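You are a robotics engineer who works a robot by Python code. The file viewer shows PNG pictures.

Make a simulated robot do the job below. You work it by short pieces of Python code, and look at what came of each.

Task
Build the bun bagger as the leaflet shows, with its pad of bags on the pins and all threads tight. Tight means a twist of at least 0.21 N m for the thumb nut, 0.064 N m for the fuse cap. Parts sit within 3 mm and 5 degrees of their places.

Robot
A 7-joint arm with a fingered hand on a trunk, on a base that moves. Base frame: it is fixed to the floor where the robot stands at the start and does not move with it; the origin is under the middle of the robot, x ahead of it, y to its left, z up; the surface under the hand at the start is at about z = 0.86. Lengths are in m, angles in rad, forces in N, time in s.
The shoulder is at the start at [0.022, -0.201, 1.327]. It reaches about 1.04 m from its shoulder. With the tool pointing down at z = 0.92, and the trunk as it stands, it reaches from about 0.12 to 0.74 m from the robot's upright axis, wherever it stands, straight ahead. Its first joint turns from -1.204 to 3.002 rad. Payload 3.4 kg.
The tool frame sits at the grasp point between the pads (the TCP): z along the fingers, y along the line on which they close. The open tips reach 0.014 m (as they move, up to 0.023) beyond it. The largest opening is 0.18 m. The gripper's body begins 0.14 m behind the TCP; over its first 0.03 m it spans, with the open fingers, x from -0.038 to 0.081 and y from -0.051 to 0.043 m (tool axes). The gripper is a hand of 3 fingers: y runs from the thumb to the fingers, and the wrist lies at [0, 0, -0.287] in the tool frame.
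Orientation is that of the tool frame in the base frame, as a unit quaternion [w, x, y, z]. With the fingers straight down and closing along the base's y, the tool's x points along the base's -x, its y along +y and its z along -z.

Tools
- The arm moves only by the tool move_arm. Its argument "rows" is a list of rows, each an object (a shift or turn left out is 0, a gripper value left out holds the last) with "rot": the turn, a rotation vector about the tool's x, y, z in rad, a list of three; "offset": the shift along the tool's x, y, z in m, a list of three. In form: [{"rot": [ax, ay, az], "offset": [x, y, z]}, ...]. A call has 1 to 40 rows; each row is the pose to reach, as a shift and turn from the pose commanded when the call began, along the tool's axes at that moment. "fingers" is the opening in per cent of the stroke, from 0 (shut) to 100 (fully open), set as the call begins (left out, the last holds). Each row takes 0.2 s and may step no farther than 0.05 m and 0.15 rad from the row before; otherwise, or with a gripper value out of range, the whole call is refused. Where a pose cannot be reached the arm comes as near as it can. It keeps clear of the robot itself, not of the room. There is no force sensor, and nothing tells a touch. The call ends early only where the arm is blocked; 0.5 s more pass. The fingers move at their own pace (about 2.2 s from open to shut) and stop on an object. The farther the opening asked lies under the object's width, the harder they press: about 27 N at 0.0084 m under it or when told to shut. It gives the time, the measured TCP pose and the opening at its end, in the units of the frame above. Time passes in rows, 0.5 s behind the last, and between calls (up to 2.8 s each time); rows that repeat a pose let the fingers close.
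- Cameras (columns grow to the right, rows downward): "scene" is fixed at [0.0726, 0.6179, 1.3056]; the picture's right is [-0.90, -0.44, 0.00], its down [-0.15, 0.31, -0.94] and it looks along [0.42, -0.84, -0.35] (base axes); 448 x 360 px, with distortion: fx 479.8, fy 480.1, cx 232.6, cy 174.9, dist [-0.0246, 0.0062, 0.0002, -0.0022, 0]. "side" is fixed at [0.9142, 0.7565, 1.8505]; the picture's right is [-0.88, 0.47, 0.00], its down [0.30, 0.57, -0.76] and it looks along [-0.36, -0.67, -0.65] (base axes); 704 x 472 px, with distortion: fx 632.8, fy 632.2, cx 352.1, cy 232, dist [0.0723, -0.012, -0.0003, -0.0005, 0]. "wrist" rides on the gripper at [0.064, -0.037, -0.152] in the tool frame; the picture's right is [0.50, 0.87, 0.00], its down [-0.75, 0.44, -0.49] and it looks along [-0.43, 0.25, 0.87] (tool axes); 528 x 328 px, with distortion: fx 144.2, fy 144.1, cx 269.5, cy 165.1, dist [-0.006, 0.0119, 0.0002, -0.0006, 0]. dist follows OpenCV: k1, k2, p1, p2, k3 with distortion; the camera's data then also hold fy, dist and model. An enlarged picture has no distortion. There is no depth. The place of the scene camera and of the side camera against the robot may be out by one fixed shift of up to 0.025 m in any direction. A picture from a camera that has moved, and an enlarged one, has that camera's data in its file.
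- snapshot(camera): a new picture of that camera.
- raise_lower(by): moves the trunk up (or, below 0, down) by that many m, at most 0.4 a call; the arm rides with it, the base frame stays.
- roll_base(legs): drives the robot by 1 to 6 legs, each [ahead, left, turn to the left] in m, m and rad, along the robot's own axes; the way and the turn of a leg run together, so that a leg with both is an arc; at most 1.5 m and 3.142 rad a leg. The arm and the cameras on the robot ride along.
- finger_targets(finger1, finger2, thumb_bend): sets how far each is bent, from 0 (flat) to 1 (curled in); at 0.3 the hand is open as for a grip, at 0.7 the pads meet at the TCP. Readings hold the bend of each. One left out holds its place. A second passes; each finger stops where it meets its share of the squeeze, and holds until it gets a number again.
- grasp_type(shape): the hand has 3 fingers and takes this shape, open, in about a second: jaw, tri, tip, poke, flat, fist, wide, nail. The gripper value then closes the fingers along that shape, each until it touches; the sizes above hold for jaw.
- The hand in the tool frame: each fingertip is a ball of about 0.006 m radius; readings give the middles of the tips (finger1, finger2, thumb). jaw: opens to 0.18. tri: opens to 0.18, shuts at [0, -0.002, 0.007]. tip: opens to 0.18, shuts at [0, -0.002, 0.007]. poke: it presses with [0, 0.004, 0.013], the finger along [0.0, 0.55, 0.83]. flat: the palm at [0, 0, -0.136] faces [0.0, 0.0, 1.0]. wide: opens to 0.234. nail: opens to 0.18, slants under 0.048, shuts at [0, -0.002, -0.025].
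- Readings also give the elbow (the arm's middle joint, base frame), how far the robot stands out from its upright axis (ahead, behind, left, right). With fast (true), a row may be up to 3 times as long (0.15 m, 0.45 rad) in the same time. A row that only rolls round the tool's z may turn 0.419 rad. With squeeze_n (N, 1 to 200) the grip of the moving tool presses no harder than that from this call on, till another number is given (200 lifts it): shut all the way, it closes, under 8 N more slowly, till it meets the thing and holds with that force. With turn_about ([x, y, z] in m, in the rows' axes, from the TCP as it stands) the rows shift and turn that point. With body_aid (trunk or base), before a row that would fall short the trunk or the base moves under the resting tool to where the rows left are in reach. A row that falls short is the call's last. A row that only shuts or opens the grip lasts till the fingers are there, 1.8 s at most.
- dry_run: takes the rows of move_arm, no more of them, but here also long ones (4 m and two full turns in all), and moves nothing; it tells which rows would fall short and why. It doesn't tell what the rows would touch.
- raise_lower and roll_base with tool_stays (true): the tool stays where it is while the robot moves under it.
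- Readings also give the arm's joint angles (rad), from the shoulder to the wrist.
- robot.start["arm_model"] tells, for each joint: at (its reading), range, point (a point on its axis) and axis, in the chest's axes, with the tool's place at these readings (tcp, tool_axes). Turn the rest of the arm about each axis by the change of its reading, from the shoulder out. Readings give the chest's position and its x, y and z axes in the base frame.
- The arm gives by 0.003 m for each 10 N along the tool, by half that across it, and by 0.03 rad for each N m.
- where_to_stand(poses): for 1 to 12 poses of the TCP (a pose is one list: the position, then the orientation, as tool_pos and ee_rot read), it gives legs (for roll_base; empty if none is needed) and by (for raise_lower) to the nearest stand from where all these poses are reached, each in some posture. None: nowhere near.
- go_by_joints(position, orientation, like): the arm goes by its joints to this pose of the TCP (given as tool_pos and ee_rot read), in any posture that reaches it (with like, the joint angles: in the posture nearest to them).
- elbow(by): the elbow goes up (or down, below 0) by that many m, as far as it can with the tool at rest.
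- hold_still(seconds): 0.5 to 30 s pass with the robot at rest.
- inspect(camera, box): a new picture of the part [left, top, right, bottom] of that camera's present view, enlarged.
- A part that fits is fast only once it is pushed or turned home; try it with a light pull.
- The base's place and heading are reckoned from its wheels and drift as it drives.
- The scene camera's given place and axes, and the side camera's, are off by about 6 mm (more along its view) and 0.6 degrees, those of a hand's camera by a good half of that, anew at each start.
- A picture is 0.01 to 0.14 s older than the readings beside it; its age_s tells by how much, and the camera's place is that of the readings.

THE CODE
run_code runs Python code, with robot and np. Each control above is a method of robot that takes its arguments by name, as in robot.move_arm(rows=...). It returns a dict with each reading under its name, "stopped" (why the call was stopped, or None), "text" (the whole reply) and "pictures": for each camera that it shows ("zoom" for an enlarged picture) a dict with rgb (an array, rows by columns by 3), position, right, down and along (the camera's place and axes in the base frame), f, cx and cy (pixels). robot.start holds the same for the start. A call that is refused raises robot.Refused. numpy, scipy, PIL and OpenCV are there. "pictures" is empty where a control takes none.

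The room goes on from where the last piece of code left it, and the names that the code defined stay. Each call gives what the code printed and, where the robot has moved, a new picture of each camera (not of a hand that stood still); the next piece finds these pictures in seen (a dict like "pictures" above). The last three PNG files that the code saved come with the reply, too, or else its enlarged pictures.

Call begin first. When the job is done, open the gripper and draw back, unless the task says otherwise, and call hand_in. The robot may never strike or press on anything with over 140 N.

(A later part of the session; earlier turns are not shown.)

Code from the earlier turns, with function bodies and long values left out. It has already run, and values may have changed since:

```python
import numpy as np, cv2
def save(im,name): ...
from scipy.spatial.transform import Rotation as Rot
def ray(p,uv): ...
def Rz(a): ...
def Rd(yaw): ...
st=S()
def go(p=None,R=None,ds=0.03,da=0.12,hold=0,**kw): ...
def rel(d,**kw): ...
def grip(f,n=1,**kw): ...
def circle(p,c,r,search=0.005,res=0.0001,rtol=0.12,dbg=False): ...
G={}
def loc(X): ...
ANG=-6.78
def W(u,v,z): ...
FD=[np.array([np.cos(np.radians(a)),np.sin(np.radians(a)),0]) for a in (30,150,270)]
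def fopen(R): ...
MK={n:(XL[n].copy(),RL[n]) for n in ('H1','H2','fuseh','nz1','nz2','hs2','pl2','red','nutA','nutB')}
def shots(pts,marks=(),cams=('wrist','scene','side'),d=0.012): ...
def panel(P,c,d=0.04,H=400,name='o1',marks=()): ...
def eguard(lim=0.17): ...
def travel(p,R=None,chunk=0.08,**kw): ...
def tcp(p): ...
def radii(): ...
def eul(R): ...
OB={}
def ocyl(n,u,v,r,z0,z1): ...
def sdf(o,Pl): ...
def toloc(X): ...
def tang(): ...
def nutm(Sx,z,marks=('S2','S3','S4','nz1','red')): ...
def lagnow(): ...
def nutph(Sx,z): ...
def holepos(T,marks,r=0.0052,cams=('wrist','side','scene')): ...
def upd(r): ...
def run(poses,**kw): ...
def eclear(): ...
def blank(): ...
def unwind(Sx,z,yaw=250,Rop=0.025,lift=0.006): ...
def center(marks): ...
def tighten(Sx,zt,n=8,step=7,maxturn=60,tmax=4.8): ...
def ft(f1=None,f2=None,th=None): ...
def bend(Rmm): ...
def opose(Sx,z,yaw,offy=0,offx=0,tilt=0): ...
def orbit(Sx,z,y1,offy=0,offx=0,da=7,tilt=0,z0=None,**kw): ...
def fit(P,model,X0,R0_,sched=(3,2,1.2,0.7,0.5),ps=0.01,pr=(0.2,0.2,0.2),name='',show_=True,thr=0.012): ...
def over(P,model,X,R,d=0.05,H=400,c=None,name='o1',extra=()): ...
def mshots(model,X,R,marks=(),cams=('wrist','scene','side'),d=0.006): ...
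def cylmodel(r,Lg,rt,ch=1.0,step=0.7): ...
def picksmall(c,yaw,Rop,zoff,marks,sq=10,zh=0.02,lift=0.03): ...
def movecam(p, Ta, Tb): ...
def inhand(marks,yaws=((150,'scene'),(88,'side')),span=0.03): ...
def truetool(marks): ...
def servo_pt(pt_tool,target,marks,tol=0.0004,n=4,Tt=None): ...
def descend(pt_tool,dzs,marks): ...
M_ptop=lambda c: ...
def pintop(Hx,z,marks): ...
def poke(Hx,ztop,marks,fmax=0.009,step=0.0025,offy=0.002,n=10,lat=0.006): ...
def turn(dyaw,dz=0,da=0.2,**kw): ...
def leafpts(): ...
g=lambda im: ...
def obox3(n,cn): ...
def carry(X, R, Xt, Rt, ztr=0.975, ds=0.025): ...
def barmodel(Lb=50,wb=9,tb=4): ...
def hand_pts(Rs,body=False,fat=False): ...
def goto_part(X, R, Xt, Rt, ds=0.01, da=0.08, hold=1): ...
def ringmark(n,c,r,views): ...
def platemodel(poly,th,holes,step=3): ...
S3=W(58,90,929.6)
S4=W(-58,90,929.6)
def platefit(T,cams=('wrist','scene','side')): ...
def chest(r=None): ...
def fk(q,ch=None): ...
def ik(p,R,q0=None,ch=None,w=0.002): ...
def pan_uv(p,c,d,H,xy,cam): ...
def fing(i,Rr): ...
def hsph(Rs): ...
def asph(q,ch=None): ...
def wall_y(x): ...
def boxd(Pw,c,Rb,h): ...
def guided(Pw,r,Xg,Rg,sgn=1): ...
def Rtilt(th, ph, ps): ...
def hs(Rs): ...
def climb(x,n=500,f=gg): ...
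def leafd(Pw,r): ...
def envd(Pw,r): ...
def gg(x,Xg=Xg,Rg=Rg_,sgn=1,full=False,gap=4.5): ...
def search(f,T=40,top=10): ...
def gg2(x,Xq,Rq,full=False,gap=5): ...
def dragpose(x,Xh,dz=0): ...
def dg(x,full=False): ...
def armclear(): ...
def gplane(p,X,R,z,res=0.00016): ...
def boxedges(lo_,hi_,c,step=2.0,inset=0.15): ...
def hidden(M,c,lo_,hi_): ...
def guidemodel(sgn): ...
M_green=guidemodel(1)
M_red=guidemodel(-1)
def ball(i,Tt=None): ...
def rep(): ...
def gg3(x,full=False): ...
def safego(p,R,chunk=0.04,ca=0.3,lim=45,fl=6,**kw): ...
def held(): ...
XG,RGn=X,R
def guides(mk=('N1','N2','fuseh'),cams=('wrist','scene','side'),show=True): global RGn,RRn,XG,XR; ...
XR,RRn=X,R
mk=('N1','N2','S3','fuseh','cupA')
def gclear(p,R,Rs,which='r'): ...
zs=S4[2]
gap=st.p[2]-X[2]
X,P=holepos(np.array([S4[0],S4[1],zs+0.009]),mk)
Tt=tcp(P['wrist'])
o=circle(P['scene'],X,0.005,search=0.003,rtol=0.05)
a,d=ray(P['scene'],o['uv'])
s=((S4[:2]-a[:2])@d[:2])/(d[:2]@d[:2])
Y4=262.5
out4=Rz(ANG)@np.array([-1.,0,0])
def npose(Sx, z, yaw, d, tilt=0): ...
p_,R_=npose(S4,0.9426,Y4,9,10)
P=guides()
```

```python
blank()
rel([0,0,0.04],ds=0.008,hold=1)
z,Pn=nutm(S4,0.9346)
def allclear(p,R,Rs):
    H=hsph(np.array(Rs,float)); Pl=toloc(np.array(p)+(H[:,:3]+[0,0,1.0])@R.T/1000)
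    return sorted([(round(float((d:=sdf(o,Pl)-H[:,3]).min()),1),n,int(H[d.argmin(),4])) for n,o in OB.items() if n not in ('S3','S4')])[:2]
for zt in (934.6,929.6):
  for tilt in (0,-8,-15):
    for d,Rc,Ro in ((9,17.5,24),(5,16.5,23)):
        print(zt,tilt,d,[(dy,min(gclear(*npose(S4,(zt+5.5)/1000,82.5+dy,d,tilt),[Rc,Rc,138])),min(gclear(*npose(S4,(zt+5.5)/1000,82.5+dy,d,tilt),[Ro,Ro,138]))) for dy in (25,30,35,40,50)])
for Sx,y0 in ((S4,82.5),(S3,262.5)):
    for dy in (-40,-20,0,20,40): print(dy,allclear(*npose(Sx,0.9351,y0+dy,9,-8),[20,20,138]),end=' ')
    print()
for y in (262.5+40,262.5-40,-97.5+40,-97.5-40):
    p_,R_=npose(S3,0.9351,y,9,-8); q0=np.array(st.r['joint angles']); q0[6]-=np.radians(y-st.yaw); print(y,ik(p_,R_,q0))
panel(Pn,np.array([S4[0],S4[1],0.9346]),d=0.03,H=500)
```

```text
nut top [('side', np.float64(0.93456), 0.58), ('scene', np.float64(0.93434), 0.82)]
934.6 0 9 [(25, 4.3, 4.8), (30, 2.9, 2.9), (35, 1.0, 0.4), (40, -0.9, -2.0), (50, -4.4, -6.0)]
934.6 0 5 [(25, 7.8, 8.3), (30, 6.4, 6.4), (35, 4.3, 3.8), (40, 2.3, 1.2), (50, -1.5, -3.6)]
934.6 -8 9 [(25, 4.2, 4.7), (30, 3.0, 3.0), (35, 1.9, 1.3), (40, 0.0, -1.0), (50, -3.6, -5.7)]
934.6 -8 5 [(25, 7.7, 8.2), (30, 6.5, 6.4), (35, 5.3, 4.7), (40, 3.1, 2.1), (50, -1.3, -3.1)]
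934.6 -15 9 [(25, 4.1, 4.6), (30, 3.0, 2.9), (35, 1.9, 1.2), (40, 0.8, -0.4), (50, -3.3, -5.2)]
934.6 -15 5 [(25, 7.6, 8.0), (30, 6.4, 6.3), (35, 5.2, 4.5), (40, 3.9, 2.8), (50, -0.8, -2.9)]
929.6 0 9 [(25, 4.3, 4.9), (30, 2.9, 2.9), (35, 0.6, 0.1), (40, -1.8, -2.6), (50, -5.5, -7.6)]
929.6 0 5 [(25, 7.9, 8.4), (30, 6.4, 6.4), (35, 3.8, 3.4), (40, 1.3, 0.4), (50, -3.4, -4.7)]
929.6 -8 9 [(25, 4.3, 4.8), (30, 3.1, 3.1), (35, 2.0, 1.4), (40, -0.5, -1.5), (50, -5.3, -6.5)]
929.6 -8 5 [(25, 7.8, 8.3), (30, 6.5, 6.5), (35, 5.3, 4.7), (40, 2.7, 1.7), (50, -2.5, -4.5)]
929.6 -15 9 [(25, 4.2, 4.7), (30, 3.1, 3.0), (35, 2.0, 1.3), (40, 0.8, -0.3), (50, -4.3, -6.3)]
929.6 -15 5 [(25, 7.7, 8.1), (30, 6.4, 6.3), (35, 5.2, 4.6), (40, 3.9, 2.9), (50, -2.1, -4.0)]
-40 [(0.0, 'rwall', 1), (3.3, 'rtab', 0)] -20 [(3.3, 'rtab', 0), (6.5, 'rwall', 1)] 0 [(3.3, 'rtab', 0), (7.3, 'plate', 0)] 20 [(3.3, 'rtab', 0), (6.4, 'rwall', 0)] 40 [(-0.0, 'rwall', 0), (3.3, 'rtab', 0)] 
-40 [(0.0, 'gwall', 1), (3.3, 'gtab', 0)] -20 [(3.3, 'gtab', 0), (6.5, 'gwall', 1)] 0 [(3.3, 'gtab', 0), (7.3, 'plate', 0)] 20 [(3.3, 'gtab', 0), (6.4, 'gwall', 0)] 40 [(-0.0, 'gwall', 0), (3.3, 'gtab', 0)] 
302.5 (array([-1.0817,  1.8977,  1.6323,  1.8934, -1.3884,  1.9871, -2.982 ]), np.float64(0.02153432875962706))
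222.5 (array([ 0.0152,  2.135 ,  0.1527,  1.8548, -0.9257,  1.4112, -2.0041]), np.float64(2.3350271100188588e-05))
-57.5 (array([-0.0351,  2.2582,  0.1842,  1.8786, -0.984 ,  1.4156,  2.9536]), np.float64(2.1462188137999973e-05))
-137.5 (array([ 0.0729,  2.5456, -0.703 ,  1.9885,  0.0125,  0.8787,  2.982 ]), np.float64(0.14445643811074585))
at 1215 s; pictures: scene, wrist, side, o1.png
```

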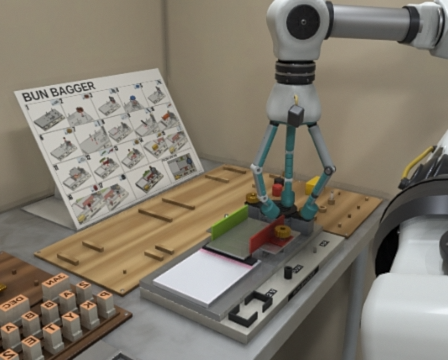

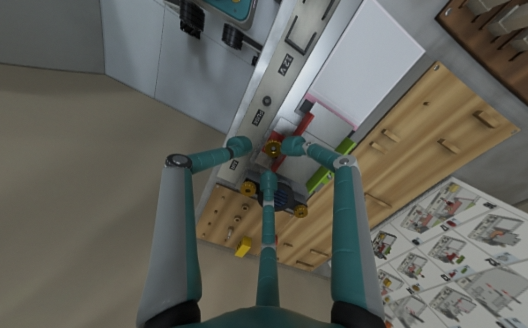

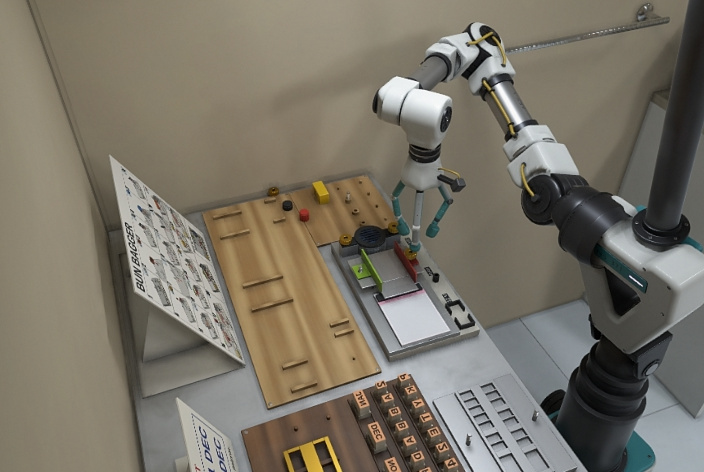

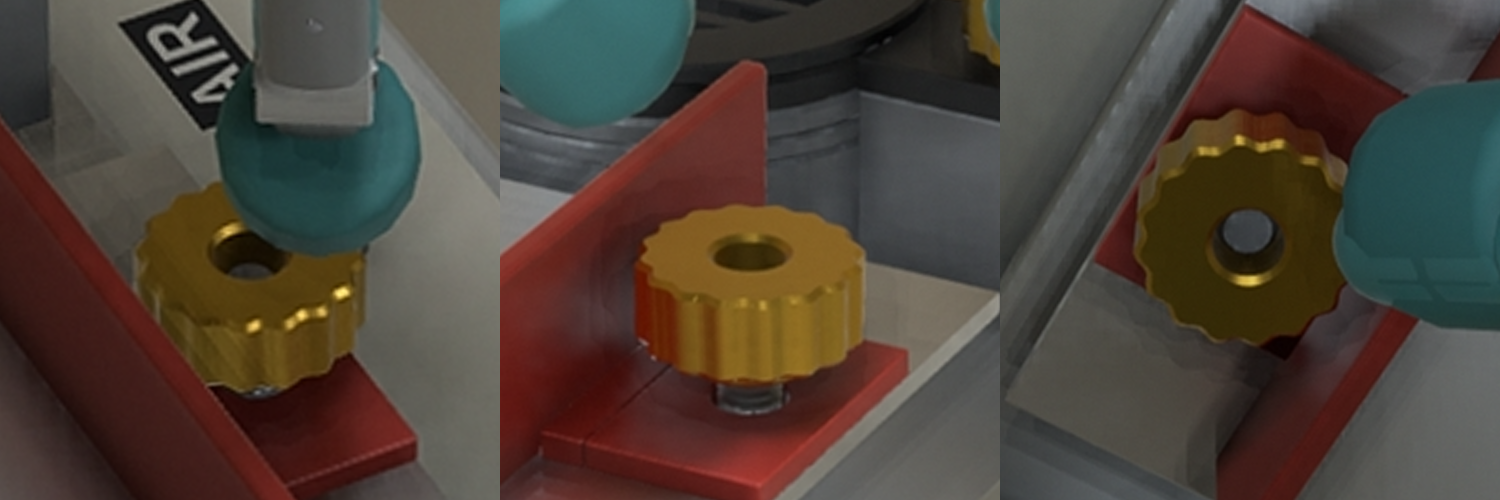

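```python
blank()
class NS: pass
ns=NS()
def kpose(zt,dy,d=None,lift=0):
    d=ns.d if d is None else d; f=FD[ns.k]; R=Rd(ns.y0+dy)@Rot.from_rotvec(np.cross([0,0,1.],f)*np.radians(ns.tilt)).as_matrix()
    return np.array([ns.S[0],ns.S[1],zt-ns.dep+lift])+R@(f*d/1000-[0,0,0.009]),R
def kft(Rr,third=None):
    b=[bend(Rr)]*3; b[ns.k]=third; return ft(*b)
def korbit(zt0,zt1,dy0,dy1,da=8,hold=0,**kw):
    n=max(1,int(np.ceil(abs(dy1-dy0)/da))); r=run([kpose(zt0+(zt1-zt0)*i/n,dy0+(dy1-dy0)*i/n) for i in range(1,n+1)]+[kpose(zt1,dy1)]*hold,**kw); st.yaw=ns.y0+dy1; ns.dy=dy1; return r
def kstroke(a=32,b=-32,Rc=9,Ro=23,pr=True):
    if abs(ns.dy-a)>1e-6: korbit(ns.z,ns.z,ns.dy,a,da=8.4)
    kft(Rc); r0=radii()[0]; z1=max(ns.zmin,ns.z-0.00125*(a-b-4)/360); korbit(ns.z,z1,a,b,da=8); ns.z=z1
    if pr: print('  stroke',r0,radii()[0],'tang',tang(),'err',np.round((st.mp-st.p)*1000,1),'el %.2f'%eclear())
    kft(Ro)
ns.S=S4; ns.k=2; ns.y0=82.5; ns.d=7.5; ns.tilt=4; ns.dep=0.0035; ns.z=0.9345; ns.zmin=0.9296
p_,R_=kpose(ns.z,0); print('thumb tip',loc(p_+R_@fing(2,138)[0]/1000),'f1',loc(p_+R_@fing(0,17)[0]/1000))
go([st.p[0],st.p[1],0.99]); 
while st.yaw>82.6: eguard(); turn(max(-60,82.5-st.yaw),da=0.2)
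ft(bend(24),bend(24),0.0); ft(th=0.0); print(radii())
go(*kpose(ns.z,0,lift=0.025),hold=2); center(mk); go(*kpose(ns.z,0),ds=0.004,hold=1); ns.dy=0; center(mk); go(*kpose(ns.z,0),hold=1)
ph0=nutph(S4,ns.z); grip_sq=robot.move_arm(rows=[{}],squeeze_n=12); upd(grip_sq); print(radii())
for i in range(2):
    kstroke(); ph=nutph(S4,ns.z); print('phase',ph0,ph,(ph0-ph)%22.5); ph0=ph
z,Pn=nutm(S4,ns.z); panel(Pn,np.array([S4[0],S4[1],ns.z]),d=0.04,H=500)
```

```text
thumb tip [ 85.6  90.1 963.6] f1 [-59.   75.3 931.4]
(array([ 24.3,  24.6, 121.2]), array([ 7.5,  7.6, -5.5]))
tcp err [-0.2  1.3  1.7]
wfix: none
tcp err [2.1 0.3 0.3]
(array([ 24.3,  24.6, 138. ]), array([  7.5,   7.6, -14.8]))
  stroke [ 18.7  20.5 138. ] [ 17.4  22.3 138. ] tang [-2.4 -1.5  0.4] err [-3.5  0.3 -1.1] el 0.22
phase 5.268813851814484 3.7894648719060466 1.479348979908437
  stroke [ 18.6  20.7 138. ] [ 17.9  22.9 138. ] tang [-2.8 -1.8  0.4] err [-4.5  0.7 -0.6] el 0.22
phase 3.7894648719060466 21.580359477047722 4.709105394858327
  nut top [('side', np.float64(0.93421), 0.78), ('scene', np.float64(0.93398), 0.83)]
at 1239 s; pictures: scene, wrist, side, o1.png
```

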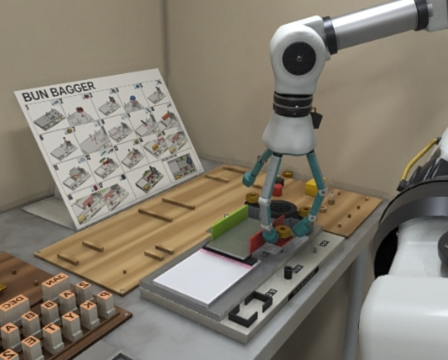

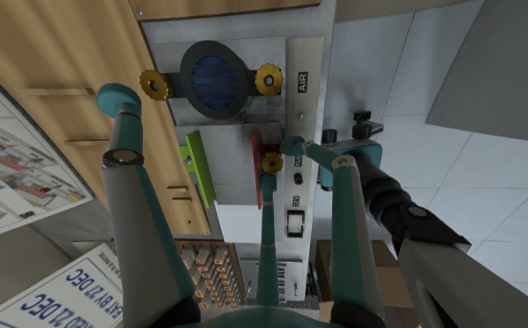

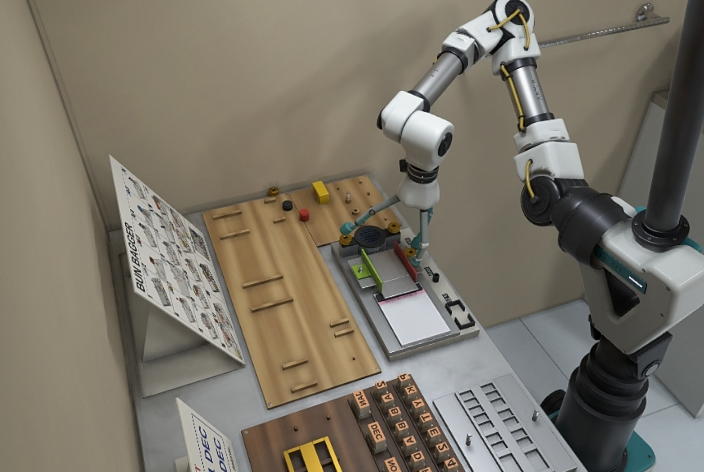

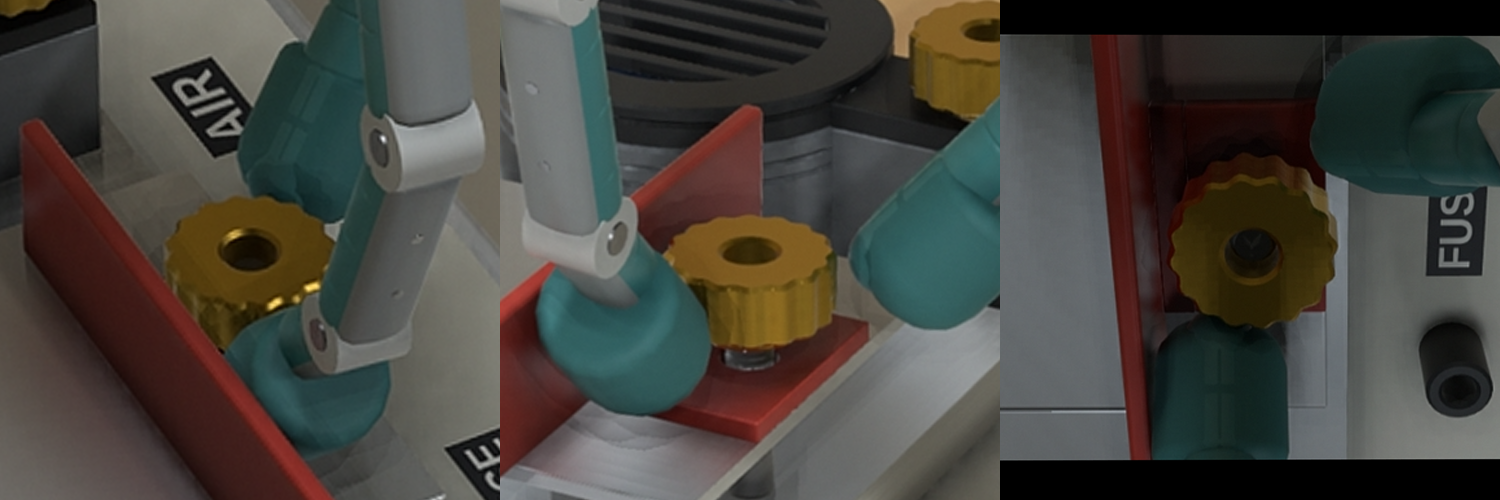

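```python
blank()
mk=('N1','N2','S3','fuseh')
korbit(ns.z,ns.z,ns.dy,0,hold=1); center(mk); go(*kpose(ns.z,0),hold=1); print(np.round((st.mp-st.p)*1000,1))
P=guides(mk,show=False)
for i in range(4): kstroke(33,-33,Ro=24)
z,Pn=nutm(S4,ns.z); print(ns.z); P=guides(mk)
```

```text
tcp err [-2.6 -1.3 -1.7]
[-0.9 -0.2  0.7]
wfix [-0.5 -1.5 -0.2 -0.   0.1 -0.1] {'S3': 0.01, 'fuseh': 0.01}
green loc [ 58.8  89.9 915.4] rot [ 0.03 -0.41 -0.14] {'wrist': '146/269', 'scene': '31/196', 'side': '124/296'}
red loc [-57.8  90.2 915.3] rot [   0.19   -0.25 -179.94] {'wrist': '139/281', 'scene': '89/295', 'side': '69/262'}
  stroke [ 19.   21.7 138. ] [ 19.3  21.9 138. ] tang [-2.8 -2.2  0.4] err [-1.  -0.2  1.3] el 0.22
  stroke [ 18.1  22.  138. ] [ 18.3  22.1 138. ] tang [-2.9 -3.8  0.4] err [-3.6  1.3  0.4] el 0.22
  stroke [ 18.8  21.5 138. ] [ 18.3  21.5 138. ] tang [-3.1 -1.1  0.4] err [-1.7  0.2 -0.1] el 0.22
  stroke [ 18.   20.7 138. ] [ 17.7  20.1 138. ] tang [-4.1  1.   0.4] err [-0.4  1.4  1. ] el 0.22
  nut top [('side', np.float64(0.93338), 0.92), ('scene', np.float64(0.93314), 0.68)]
0.9332222222222223
wfix [ 0.7 -0.3  0.6 -0.6  0.2 -1. ] {'N1': 0.15, 'N2': 0.07, 'S3': 0.15, 'fuseh': 0.03}
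green loc [ 58.9  90.  915.5] rot [ 0.05 -0.61 -0.2 ] {'wrist': '133/242', 'scene': '52/196', 'side': '149/296'}
red loc [-58.4  90.7 915.8] rot [  0.25   0.24 179.95] {'wrist': '115/269', 'scene': '87/295', 'side': '87/263'}
at 1266 s; pictures: scene, wrist, side, o1.png
```

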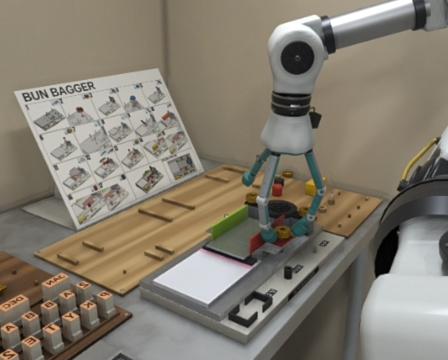

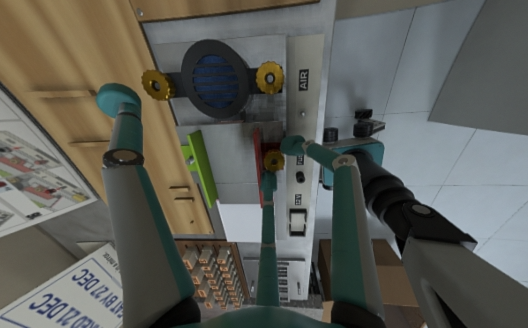

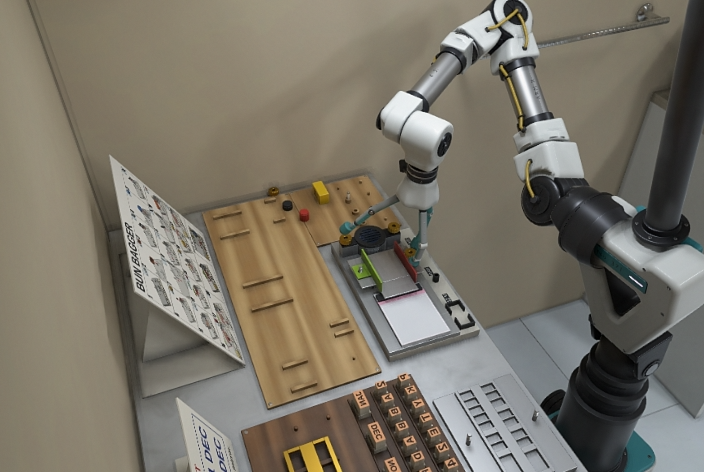

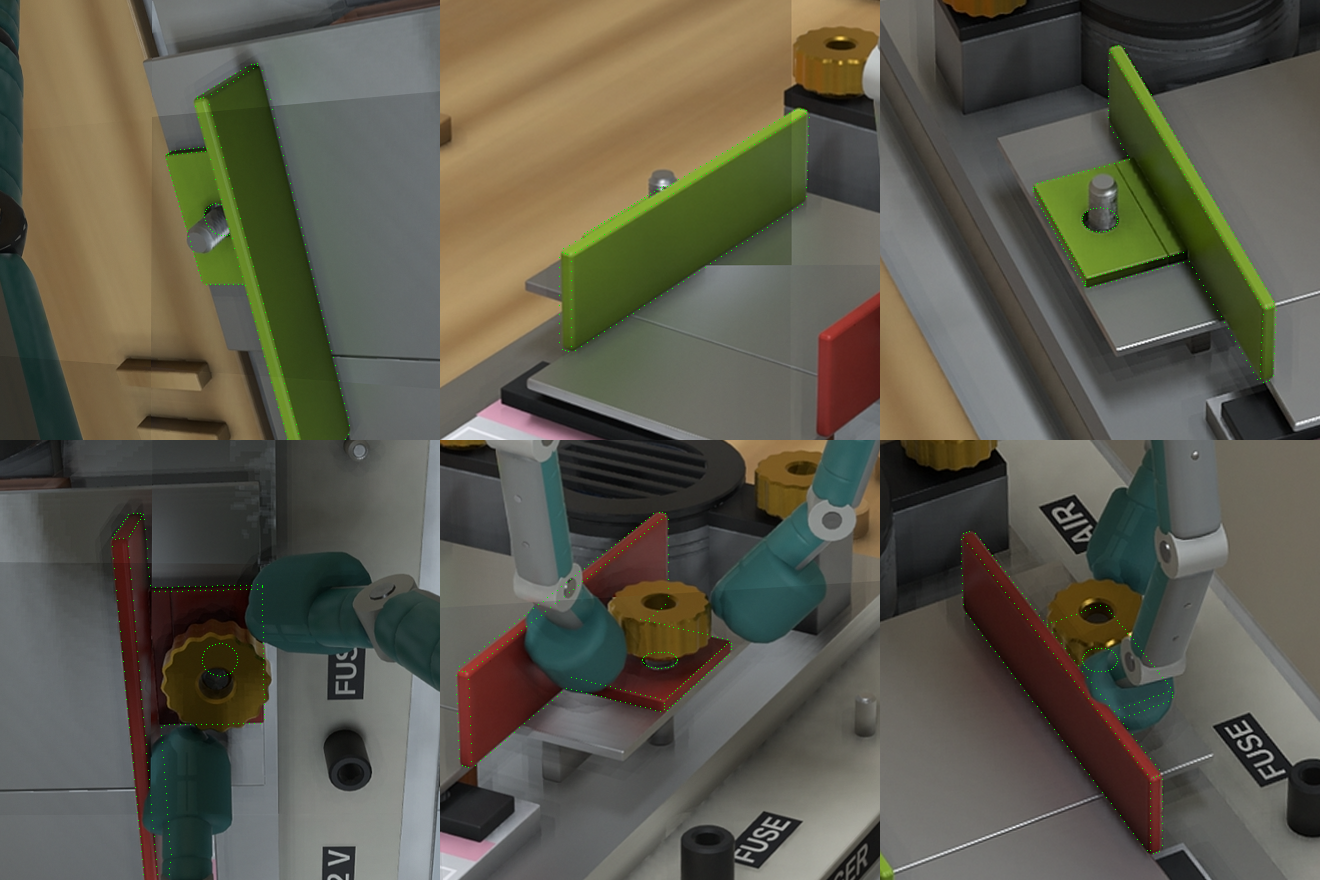

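```python
blank()
for k in range(2):
    for i in range(7): kstroke(33,-33,Ro=24,pr=(i in (0,6)))
    z,Pn=nutm(S4,ns.z); print(ns.z)
P=guides(mk)
```

```text
stroke [ 20.   21.4 138. ] [ 19.4  20.9 138. ] tang [-2.8 -2.7  0.4] err [-1.   1.8  1.7] el 0.22
  stroke [ 19.6  21.  138. ] [ 19.2  21.4 138. ] tang [-3.  -1.8  0.4] err [-0.3  0.8  2.4] el 0.21
  nut top [('side', np.float64(0.93196), 0.83), ('scene', np.float64(0.93185), 0.75)]
0.9317152777777781
  stroke [ 20.1  20.3 138. ] [ 19.5  21.5 138. ] tang [-1.5 -0.1  0.4] err [-2.   2.1  1.5] el 0.22
  stroke [ 19.8  20.6 138. ] [ 19.9  21.4 138. ] tang [-2.1 -2.3  0.4] err [-1.1  2.1  3.3] el 0.21
  nut top [('side', np.float64(0.93074), 0.89), ('scene', np.float64(0.93057), 0.64)]
0.9302083333333339
wfix [-0.1 -1.7 -0.1 -0.6  0.3  0. ] {'N1': 0.13, 'N2': 0.04, 'S3': 0.15, 'fuseh': 0.03}
green loc [ 58.9  90.  915.5] rot [ 0.06 -0.66 -0.16] {'wrist': '131/242', 'scene': '55/196', 'side': '145/296'}
red loc [-58.4  90.6 915.8] rot [ -0.01  -0.08 179.93] {'wrist': '126/269', 'scene': '94/295', 'side': '86/262'}
at 1357 s; pictures: scene, wrist, side, o1.png
```

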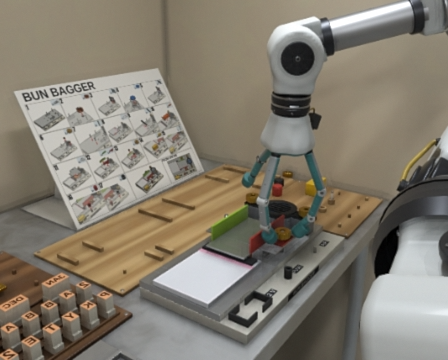

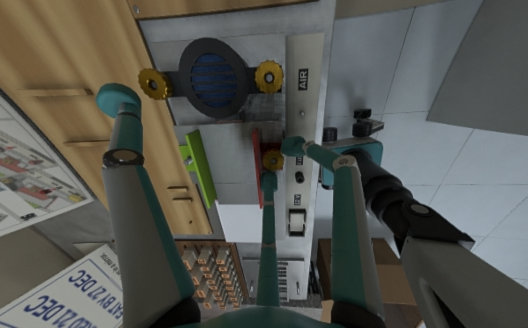

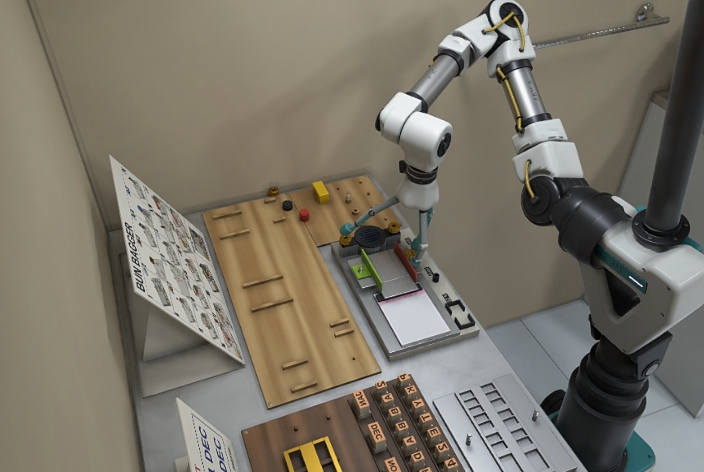

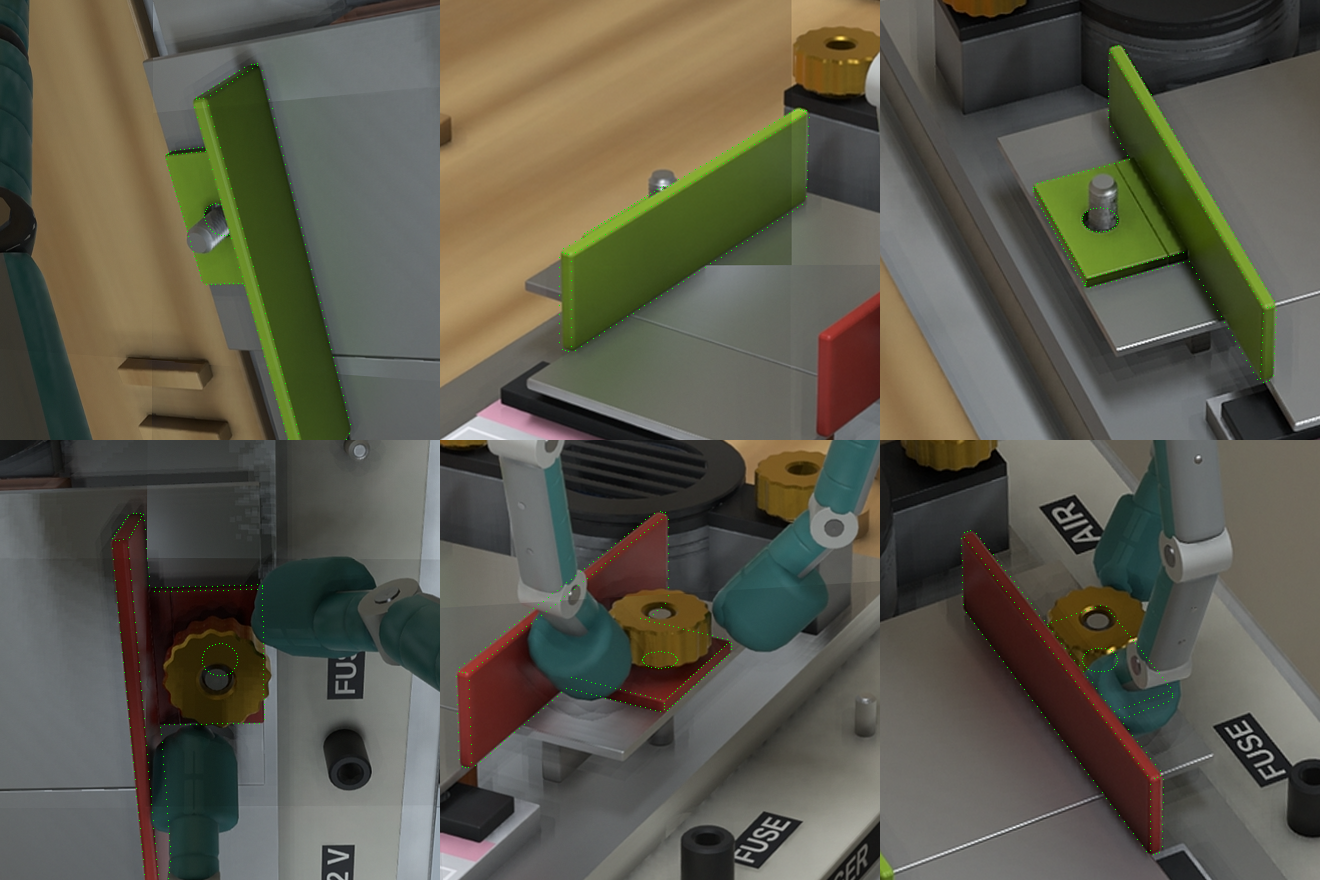

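```python
blank()
def gyaw(which):
    global XG,RGn,XR,RRn
    if which=='r':
        P=mshots(M_red,XR,RRn,(),('scene','side')); XR,RRn=fit(P,M_red,XR,RRn,sched=(4,2,1.2,0.7,0.5),ps=0.001,pr=(0.01,0.01,0.2),show_=False); return (eul(RRn)[2]%360)-180
    P=mshots(M_green,XG,RGn,(),('scene','side')); XG,RGn=fit(P,M_green,XG,RGn,sched=(4,2,1.2,0.7,0.5),ps=0.001,pr=(0.01,0.01,0.2),show_=False); return eul(RGn)[2]
def kmeas(a=33,b=-33,step=16.5,Rc=9,Ro=24,which='r',tmax=6,gmax=2.0,rel_=True):
    if abs(ns.dy-a)>1e-6: korbit(ns.z,ns.z,ns.dy,a,da=8.4)
    prev=nutph(ns.S,ns.z); l0=lagnow(); kft(Rc); ph=nutph(ns.S,ns.z); d=(prev-ph+11)%22.5-11; tot=d; prev=ph; print('  closed',radii()[0],tang(),'lag %.2f -> %.2f'%(l0,lagnow()),'nut %.1f'%d); still=0; g=0
    while ns.dy>b+1e-6:
        korbit(ns.z,ns.z,ns.dy,max(b,ns.dy-step),da=5.6); ph=nutph(ns.S,ns.z); d=(prev-ph+3)%22.5-3; tot+=d; prev=ph; g=gyaw(which)
        print('  dy %.0f lag %.2f nut %.1f total %.1f guide %.2f'%(ns.dy,lagnow(),d,tot,g),radii()[0],tang(),np.round((st.mp-st.p)*1000,1))
        still=still+1 if d<0.15*step else 0
        if np.abs(tang()).max()>tmax or abs(g)>gmax or still>=2: break
    if rel_: kft(Ro)
    ns.z=max(ns.zmin,ns.z-tot*0.00125/360); return tot,g
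ns.z=0.93065
korbit(ns.z,ns.z,ns.dy,0,hold=1); center(mk); go(*kpose(ns.z,0),hold=1)
for i in range(2): kstroke(33,-33,Ro=24)
z,Pn=nutm(S4,ns.z)
for i in range(3):
    tot,g=kmeas()
    if tot<45 or abs(g)>2: break
z,Pn=nutm(S4,ns.z); panel(Pn,np.array([S4[0],S4[1],ns.z]),d=0.03,H=500)
```

```text
tcp err [ 0.7 -0.1  0.3]
  stroke [ 20.2  19.9 138. ] [ 19.4  20.6 138. ] tang [-2.2 -1.3  0.4] err [-2.4  1.4  2. ] el 0.21
  stroke [ 20.   20.3 138. ] [ 19.3  21.4 138. ] tang [-2.7 -1.3  0.4] err [-2.3  2.2  1.3] el 0.21
  nut top [('side', np.float64(0.93034), 0.75), ('scene', np.float64(0.93015), 0.78)]
  closed [ 19.5  19.1 138. ] [-1.   1.9  0.4] lag 0.18 -> 0.19 nut 4.8
  dy 16 lag 0.17 nut 13.4 total 18.3 guide -0.09 [ 18.9  19.9 138. ] [-1.4  0.5  0.4] [-2.5  1.2  0.9]
  dy 0 lag 0.41 nut 15.1 total 33.4 guide 0.16 [ 18.9  19.8 138. ] [-1.4  2.3  0.4] [-3.9  0.9  1.1]
  dy -16 lag 0.40 nut 15.5 total 48.9 guide 0.07 [ 18.9  20.2 138. ] [-1.4  1.1  0.4] [-3.5  2.5  0.1]
  dy -33 lag 0.23 nut 16.4 total 65.3 guide -0.04 [ 18.9  20.2 138. ] [-1.4  1.1  0.4] [-2.4  1.  -0. ]
  closed [ 21.5  19.6 138. ] [-0.8  1.3  0.4] lag 0.16 -> 0.03 nut 0.8
  dy 16 lag -0.15 nut 10.1 total 10.8 guide -0.08 [ 20.9  20.7 138. ] [-1.7 -1.   0.4] [-3.   1.4  0.5]
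  dy 0 lag -0.01 nut 14.2 total 25.0 guide 0.07 [ 20.5  20.7 138. ] [-1.9 -1.   0.4] [-2.3  1.   1.6]
  dy -16 lag -0.13 nut 16.1 total 41.1 guide 0.08 [ 20.5  20.7 138. ] [-1.9 -1.   0.4] [-2.3  1.6  0.8]
  dy -33 lag -0.20 nut 17.0 total 58.1 guide 0.04 [ 20.5  20.7 138. ] [-1.9 -1.   0.4] [-2.   3.2  1.6]
  closed [ 20.6  19.4 138. ] [-0.6  1.   0.4] lag 0.05 -> -0.08 nut 0.1
  dy 16 lag -0.04 nut 10.0 total 10.2 guide -0.10 [ 21.5  20.8 138. ] [-1.4 -1.2  0.4] [-1.3  1.6  0.9]
  dy 0 lag 0.14 nut 15.1 total 25.2 guide 0.09 [ 21.5  20.8 138. ] [-1.4 -1.2  0.4] [-1.7  2.8  1.2]
  dy -16 lag 0.17 nut 15.5 total 40.8 guide 0.06 [ 21.5  20.8 138. ] [-1.4 -1.2  0.4] [-1.5  4.1  1.1]
  dy -33 lag -0.15 nut 16.8 total 57.5 guide 0.04 [ 20.8  20.8 138. ] [-3.1 -1.2  0.4] [-2.   2.9  2. ]
  nut top [('side', np.float64(0.9297), 0.76), ('scene', np.float64(0.92953), 0.72)]
at 1398 s; pictures: scene, wrist, side, o1.png
```

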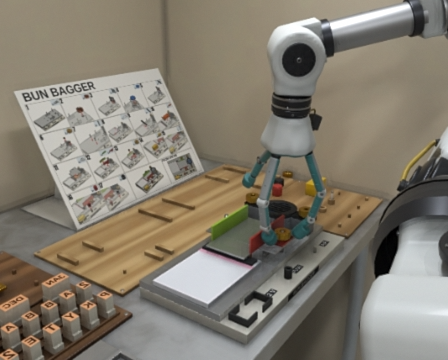

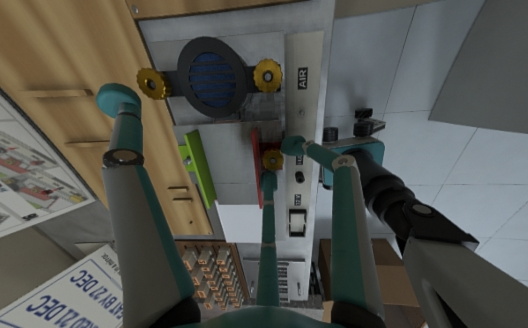

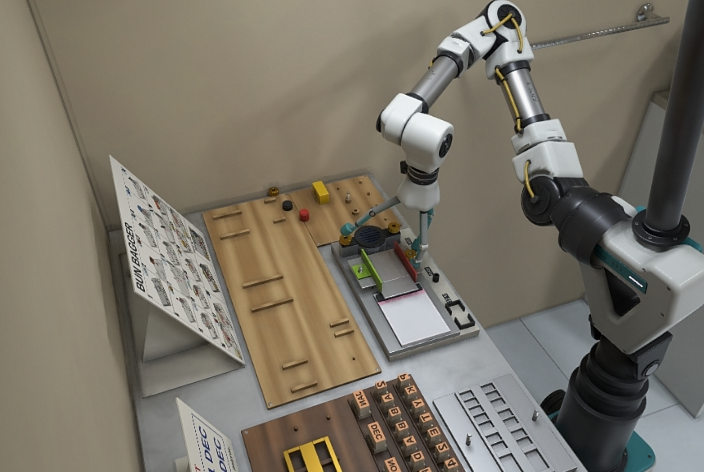

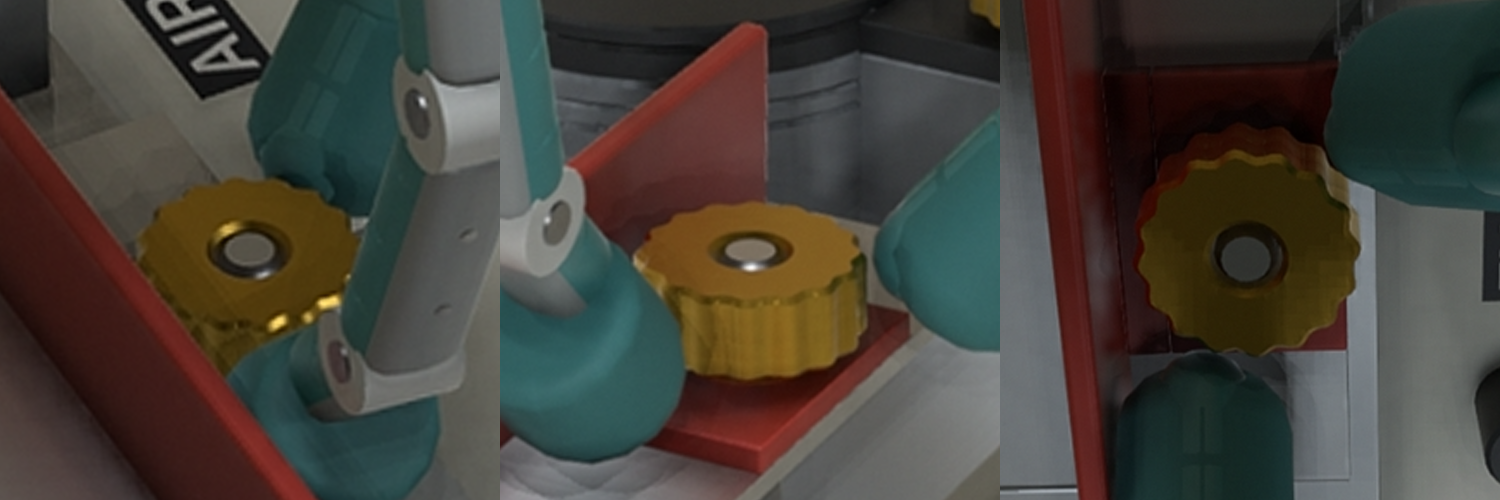

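```python
blank()
for i in range(3):
    tot,g=kmeas(step=11)
    if tot<30 or abs(g)>2: break
z,Pn=nutm(S4,ns.z); P=guides(mk)
```

```text
closed [ 21.3  19.3 138. ] [-0.4  0.5  0.4] lag 0.31 -> 0.16 nut -0.3
  dy 22 lag -0.05 nut 6.2 total 5.9 guide -0.11 [ 21.   19.4 138. ] [-2.2 -0.6  0.4] [-1.5  2.2 -0.2]
  dy 11 lag 0.03 nut 9.9 total 15.8 guide -0.08 [ 21.   19.4 138. ] [-2.2 -0.6  0.4] [-2.9  1.9  0.1]
  dy 0 lag 0.16 nut 9.6 total 25.4 guide 0.01 [ 21.   19.4 138. ] [-2.2 -0.6  0.4] [-1.8  0.5  0.4]
  dy -11 lag -0.05 nut 9.5 total 34.9 guide 0.01 [ 21.   19.4 138. ] [-2.2 -0.6  0.4] [-0.7  1.   0.6]
  dy -22 lag 0.17 nut 7.7 total 42.6 guide -0.03 [ 20.7  19.6 138. ] [-2.5 -1.1  0.4] [-0.7  1.8  0.6]
  dy -33 lag 0.07 nut 9.4 total 52.0 guide -0.17 [ 20.2  19.6 138. ] [-3.7 -0.3  0.4] [-1.5  2.  -0.5]
  closed [ 20.7  20.  138. ] [-0.5  0.7  0.4] lag 0.16 -> 0.04 nut -0.6
  dy 22 lag 0.08 nut -0.5 total -1.1 guide -0.25 [ 20.7  20.2 138. ] [-2.7 -2.   0.4] [-1.6  2.2  0.8]
  dy 11 lag 0.33 nut 5.2 total 4.1 guide -0.27 [ 19.5  20.2 138. ] [-3.1 -2.   0.4] [-2.6  0.4  1.4]
  dy 0 lag 0.13 nut 5.3 total 9.4 guide -0.04 [ 19.7  19.9 138. ] [-4.  -2.8  0.4] [-1.8  2.   0.9]
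  dy -11 lag -0.01 nut 8.1 total 17.4 guide -0.09 [ 19.7  19.9 138. ] [-4.  -2.8  0.4] [-1.9  1.3  1.4]
  dy -22 lag 0.41 nut 9.0 total 26.4 guide -0.02 [ 20.1  19.9 138. ] [-4.9 -2.8  0.4] [-0.7  1.8  0.3]
  dy -33 lag 0.19 nut 7.3 total 33.7 guide -0.36 [ 20.1  21.6 138. ] [-4.9 -3.9  0.4] [-0.3  2.4  1.2]
  closed [ 21.8  19.  138. ] [-0.7  0.5  0.4] lag 0.16 -> 0.15 nut 0.1
  dy 22 lag 0.43 nut 1.1 total 1.2 guide -0.31 [ 20.6  20.4 138. ] [-3.  -2.   0.4] [-2.2  2.   1.9]
  dy 11 lag 0.16 nut 2.6 total 3.8 guide -0.30 [ 20.   19.1 138. ] [-3.7 -2.6  0.4] [-1.9  1.6 -0.1]
  dy 0 lag 0.14 nut 5.8 total 9.5 guide -0.15 [ 19.6  19.1 138. ] [-4.7 -2.6  0.4] [-1.7  2.7  1.4]
  dy -11 lag 0.16 nut 7.8 total 17.3 guide -0.14 [ 19.6  20.7 138. ] [-4.7 -3.5  0.4] [-1.1  2.3  1.6]
  dy -22 lag -0.01 nut 9.1 total 26.5 guide -0.22 [ 19.7  20.7 138. ] [-5.9 -3.5  0.4] [-0.9  1.9  0.7]
  dy -33 lag 0.07 nut 3.7 total 30.2 guide -0.45 [ 19.7  20.7 138. ] [-5.9 -3.5  0.4] [-0.9  3.2  1.4]
  nut top [('side', np.float64(0.9293), 0.78), ('scene', np.float64(0.92915), 0.78)]
wfix [-0.3 -1.5 -0.2 -0.2  0.6 -1.2] {'N1': 0.08, 'N2': 0.06, 'S3': 0.13, 'fuseh': 0.05}
green loc [ 58.6  89.5 918.1] rot [-0.08 -2.22 -0.3 ] {'wrist': '140/245', 'scene': '59/199', 'side': '132/296'}
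red loc [-58.8  90.2 915.3] rot [  0.34  -1.57 179.65] {'wrist': '122/269', 'scene': '101/295', 'side': '80/260'}
at 1426 s; pictures: scene, wrist, side, o1.png
```

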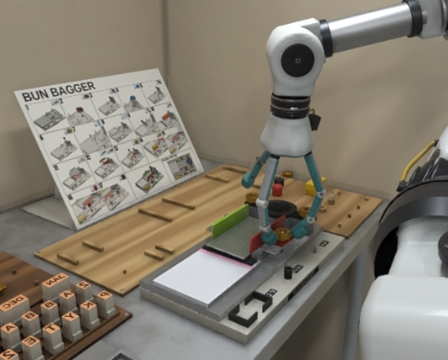

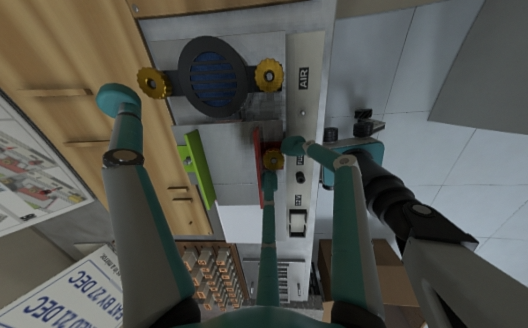

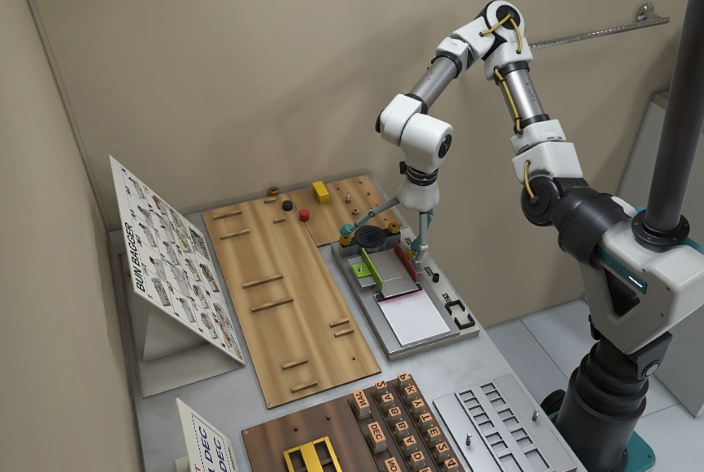

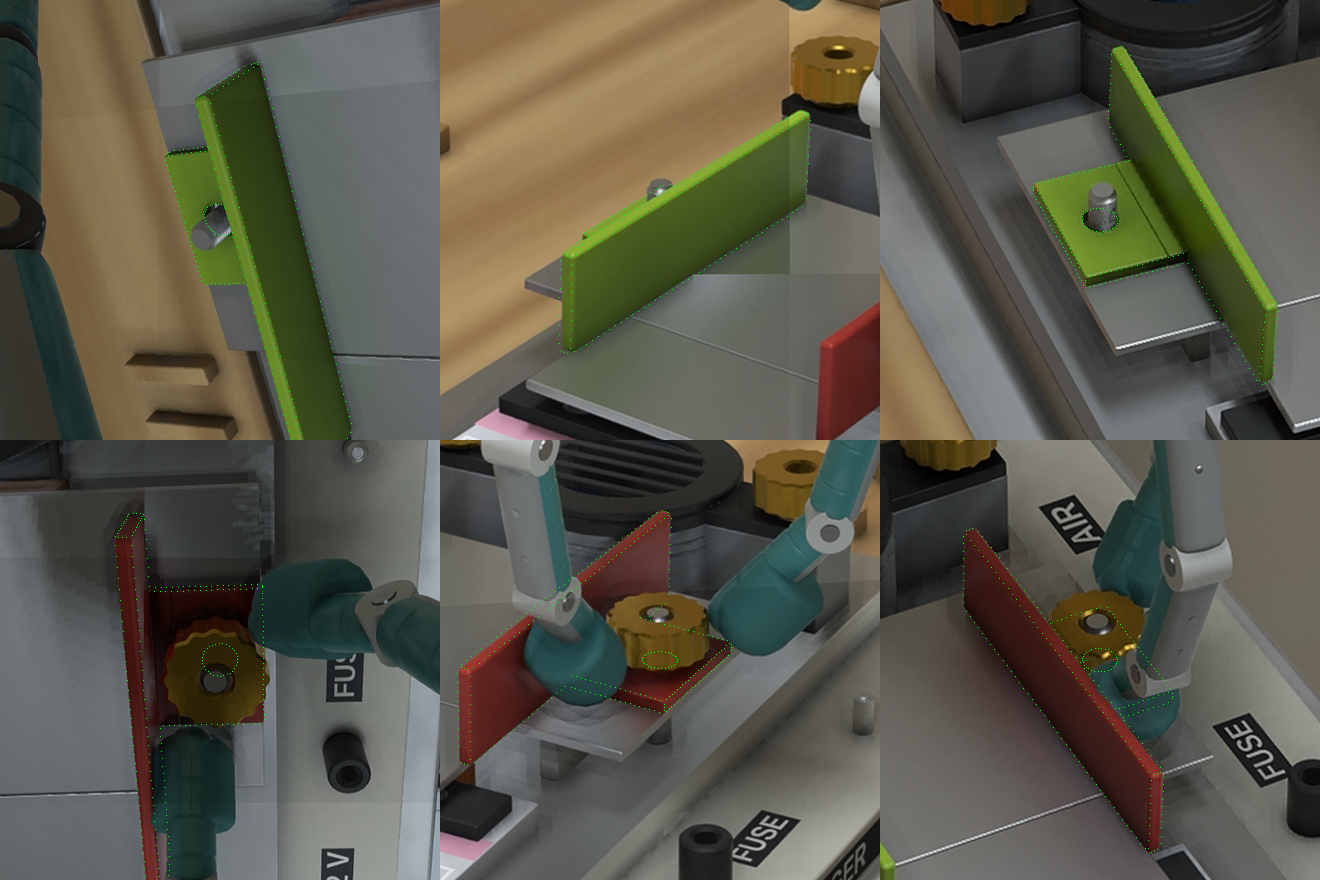

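```python
blank()
korbit(ns.z,ns.z,ns.dy,0); rel([0,0,0.06],ds=0.008); grip(fopen(0.03),n=6)
ocyl('N4',-58,90,13.8,915.3,929.3); MK['N4']=(W(-58,90,929.3),0.0052); MK.pop('S4',None)
nw=np.array([0.4904,-0.5007,0.876])
travel([0.46,-0.25,1.0],60); safego([0.49,-0.38,0.96],Rd(0)); rel([0,0,0],hold=2)
MK['cap']=G['cap']; MK['knob']=G['knob']
NV=[shots([nw],('cupA','cap','knob','N1'),('wrist',),d=0.03)['wrist']]
safego([0.49,-0.385,0.95],Rd(90)); rel([0,0,0],hold=2)
NV.append(shots([nw],('cupA','cap','knob','N1'),('wrist',),d=0.03)['wrist'])
PN=shots([nw],(),('scene','side'),d=0.03)
save(np.vstack([np.hstack([panel({'wrist':p},nw,d=0.035,H=560,name=None) for p in NV]),panel(PN,nw,d=0.035,H=560,name=None)]),'o1')
```

```text
{'fore': 37, 'elbow': 117, 'leaf': 205, 'wall': 59, 'table': 79} [0.108, 2.169, -0.239, 1.251, -0.906, 1.45, 1.176] [-2.9  3.1  6.6]
wfix [-1.5 -2.1  0.1 -0.2  0.7 -3.7] {'cupA': 0.05, 'cap': 0.03, 'N1': 0.04}
{'fore': 31, 'elbow': 99, 'leaf': 196, 'wall': 47, 'table': 69} [0.106, 2.03, -0.065, 1.223, -1.096, 1.555, -0.339] [-0.5  2.3  5.8]
wfix [-1.4 -0.9  0.4  0.6 -0.5 -2. ] {'cupA': 0.08, 'cap': 0.05, 'knob': 0.09, 'N1': 0.07}
at 1449 s; pictures: scene, wrist, side, o1.png
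```

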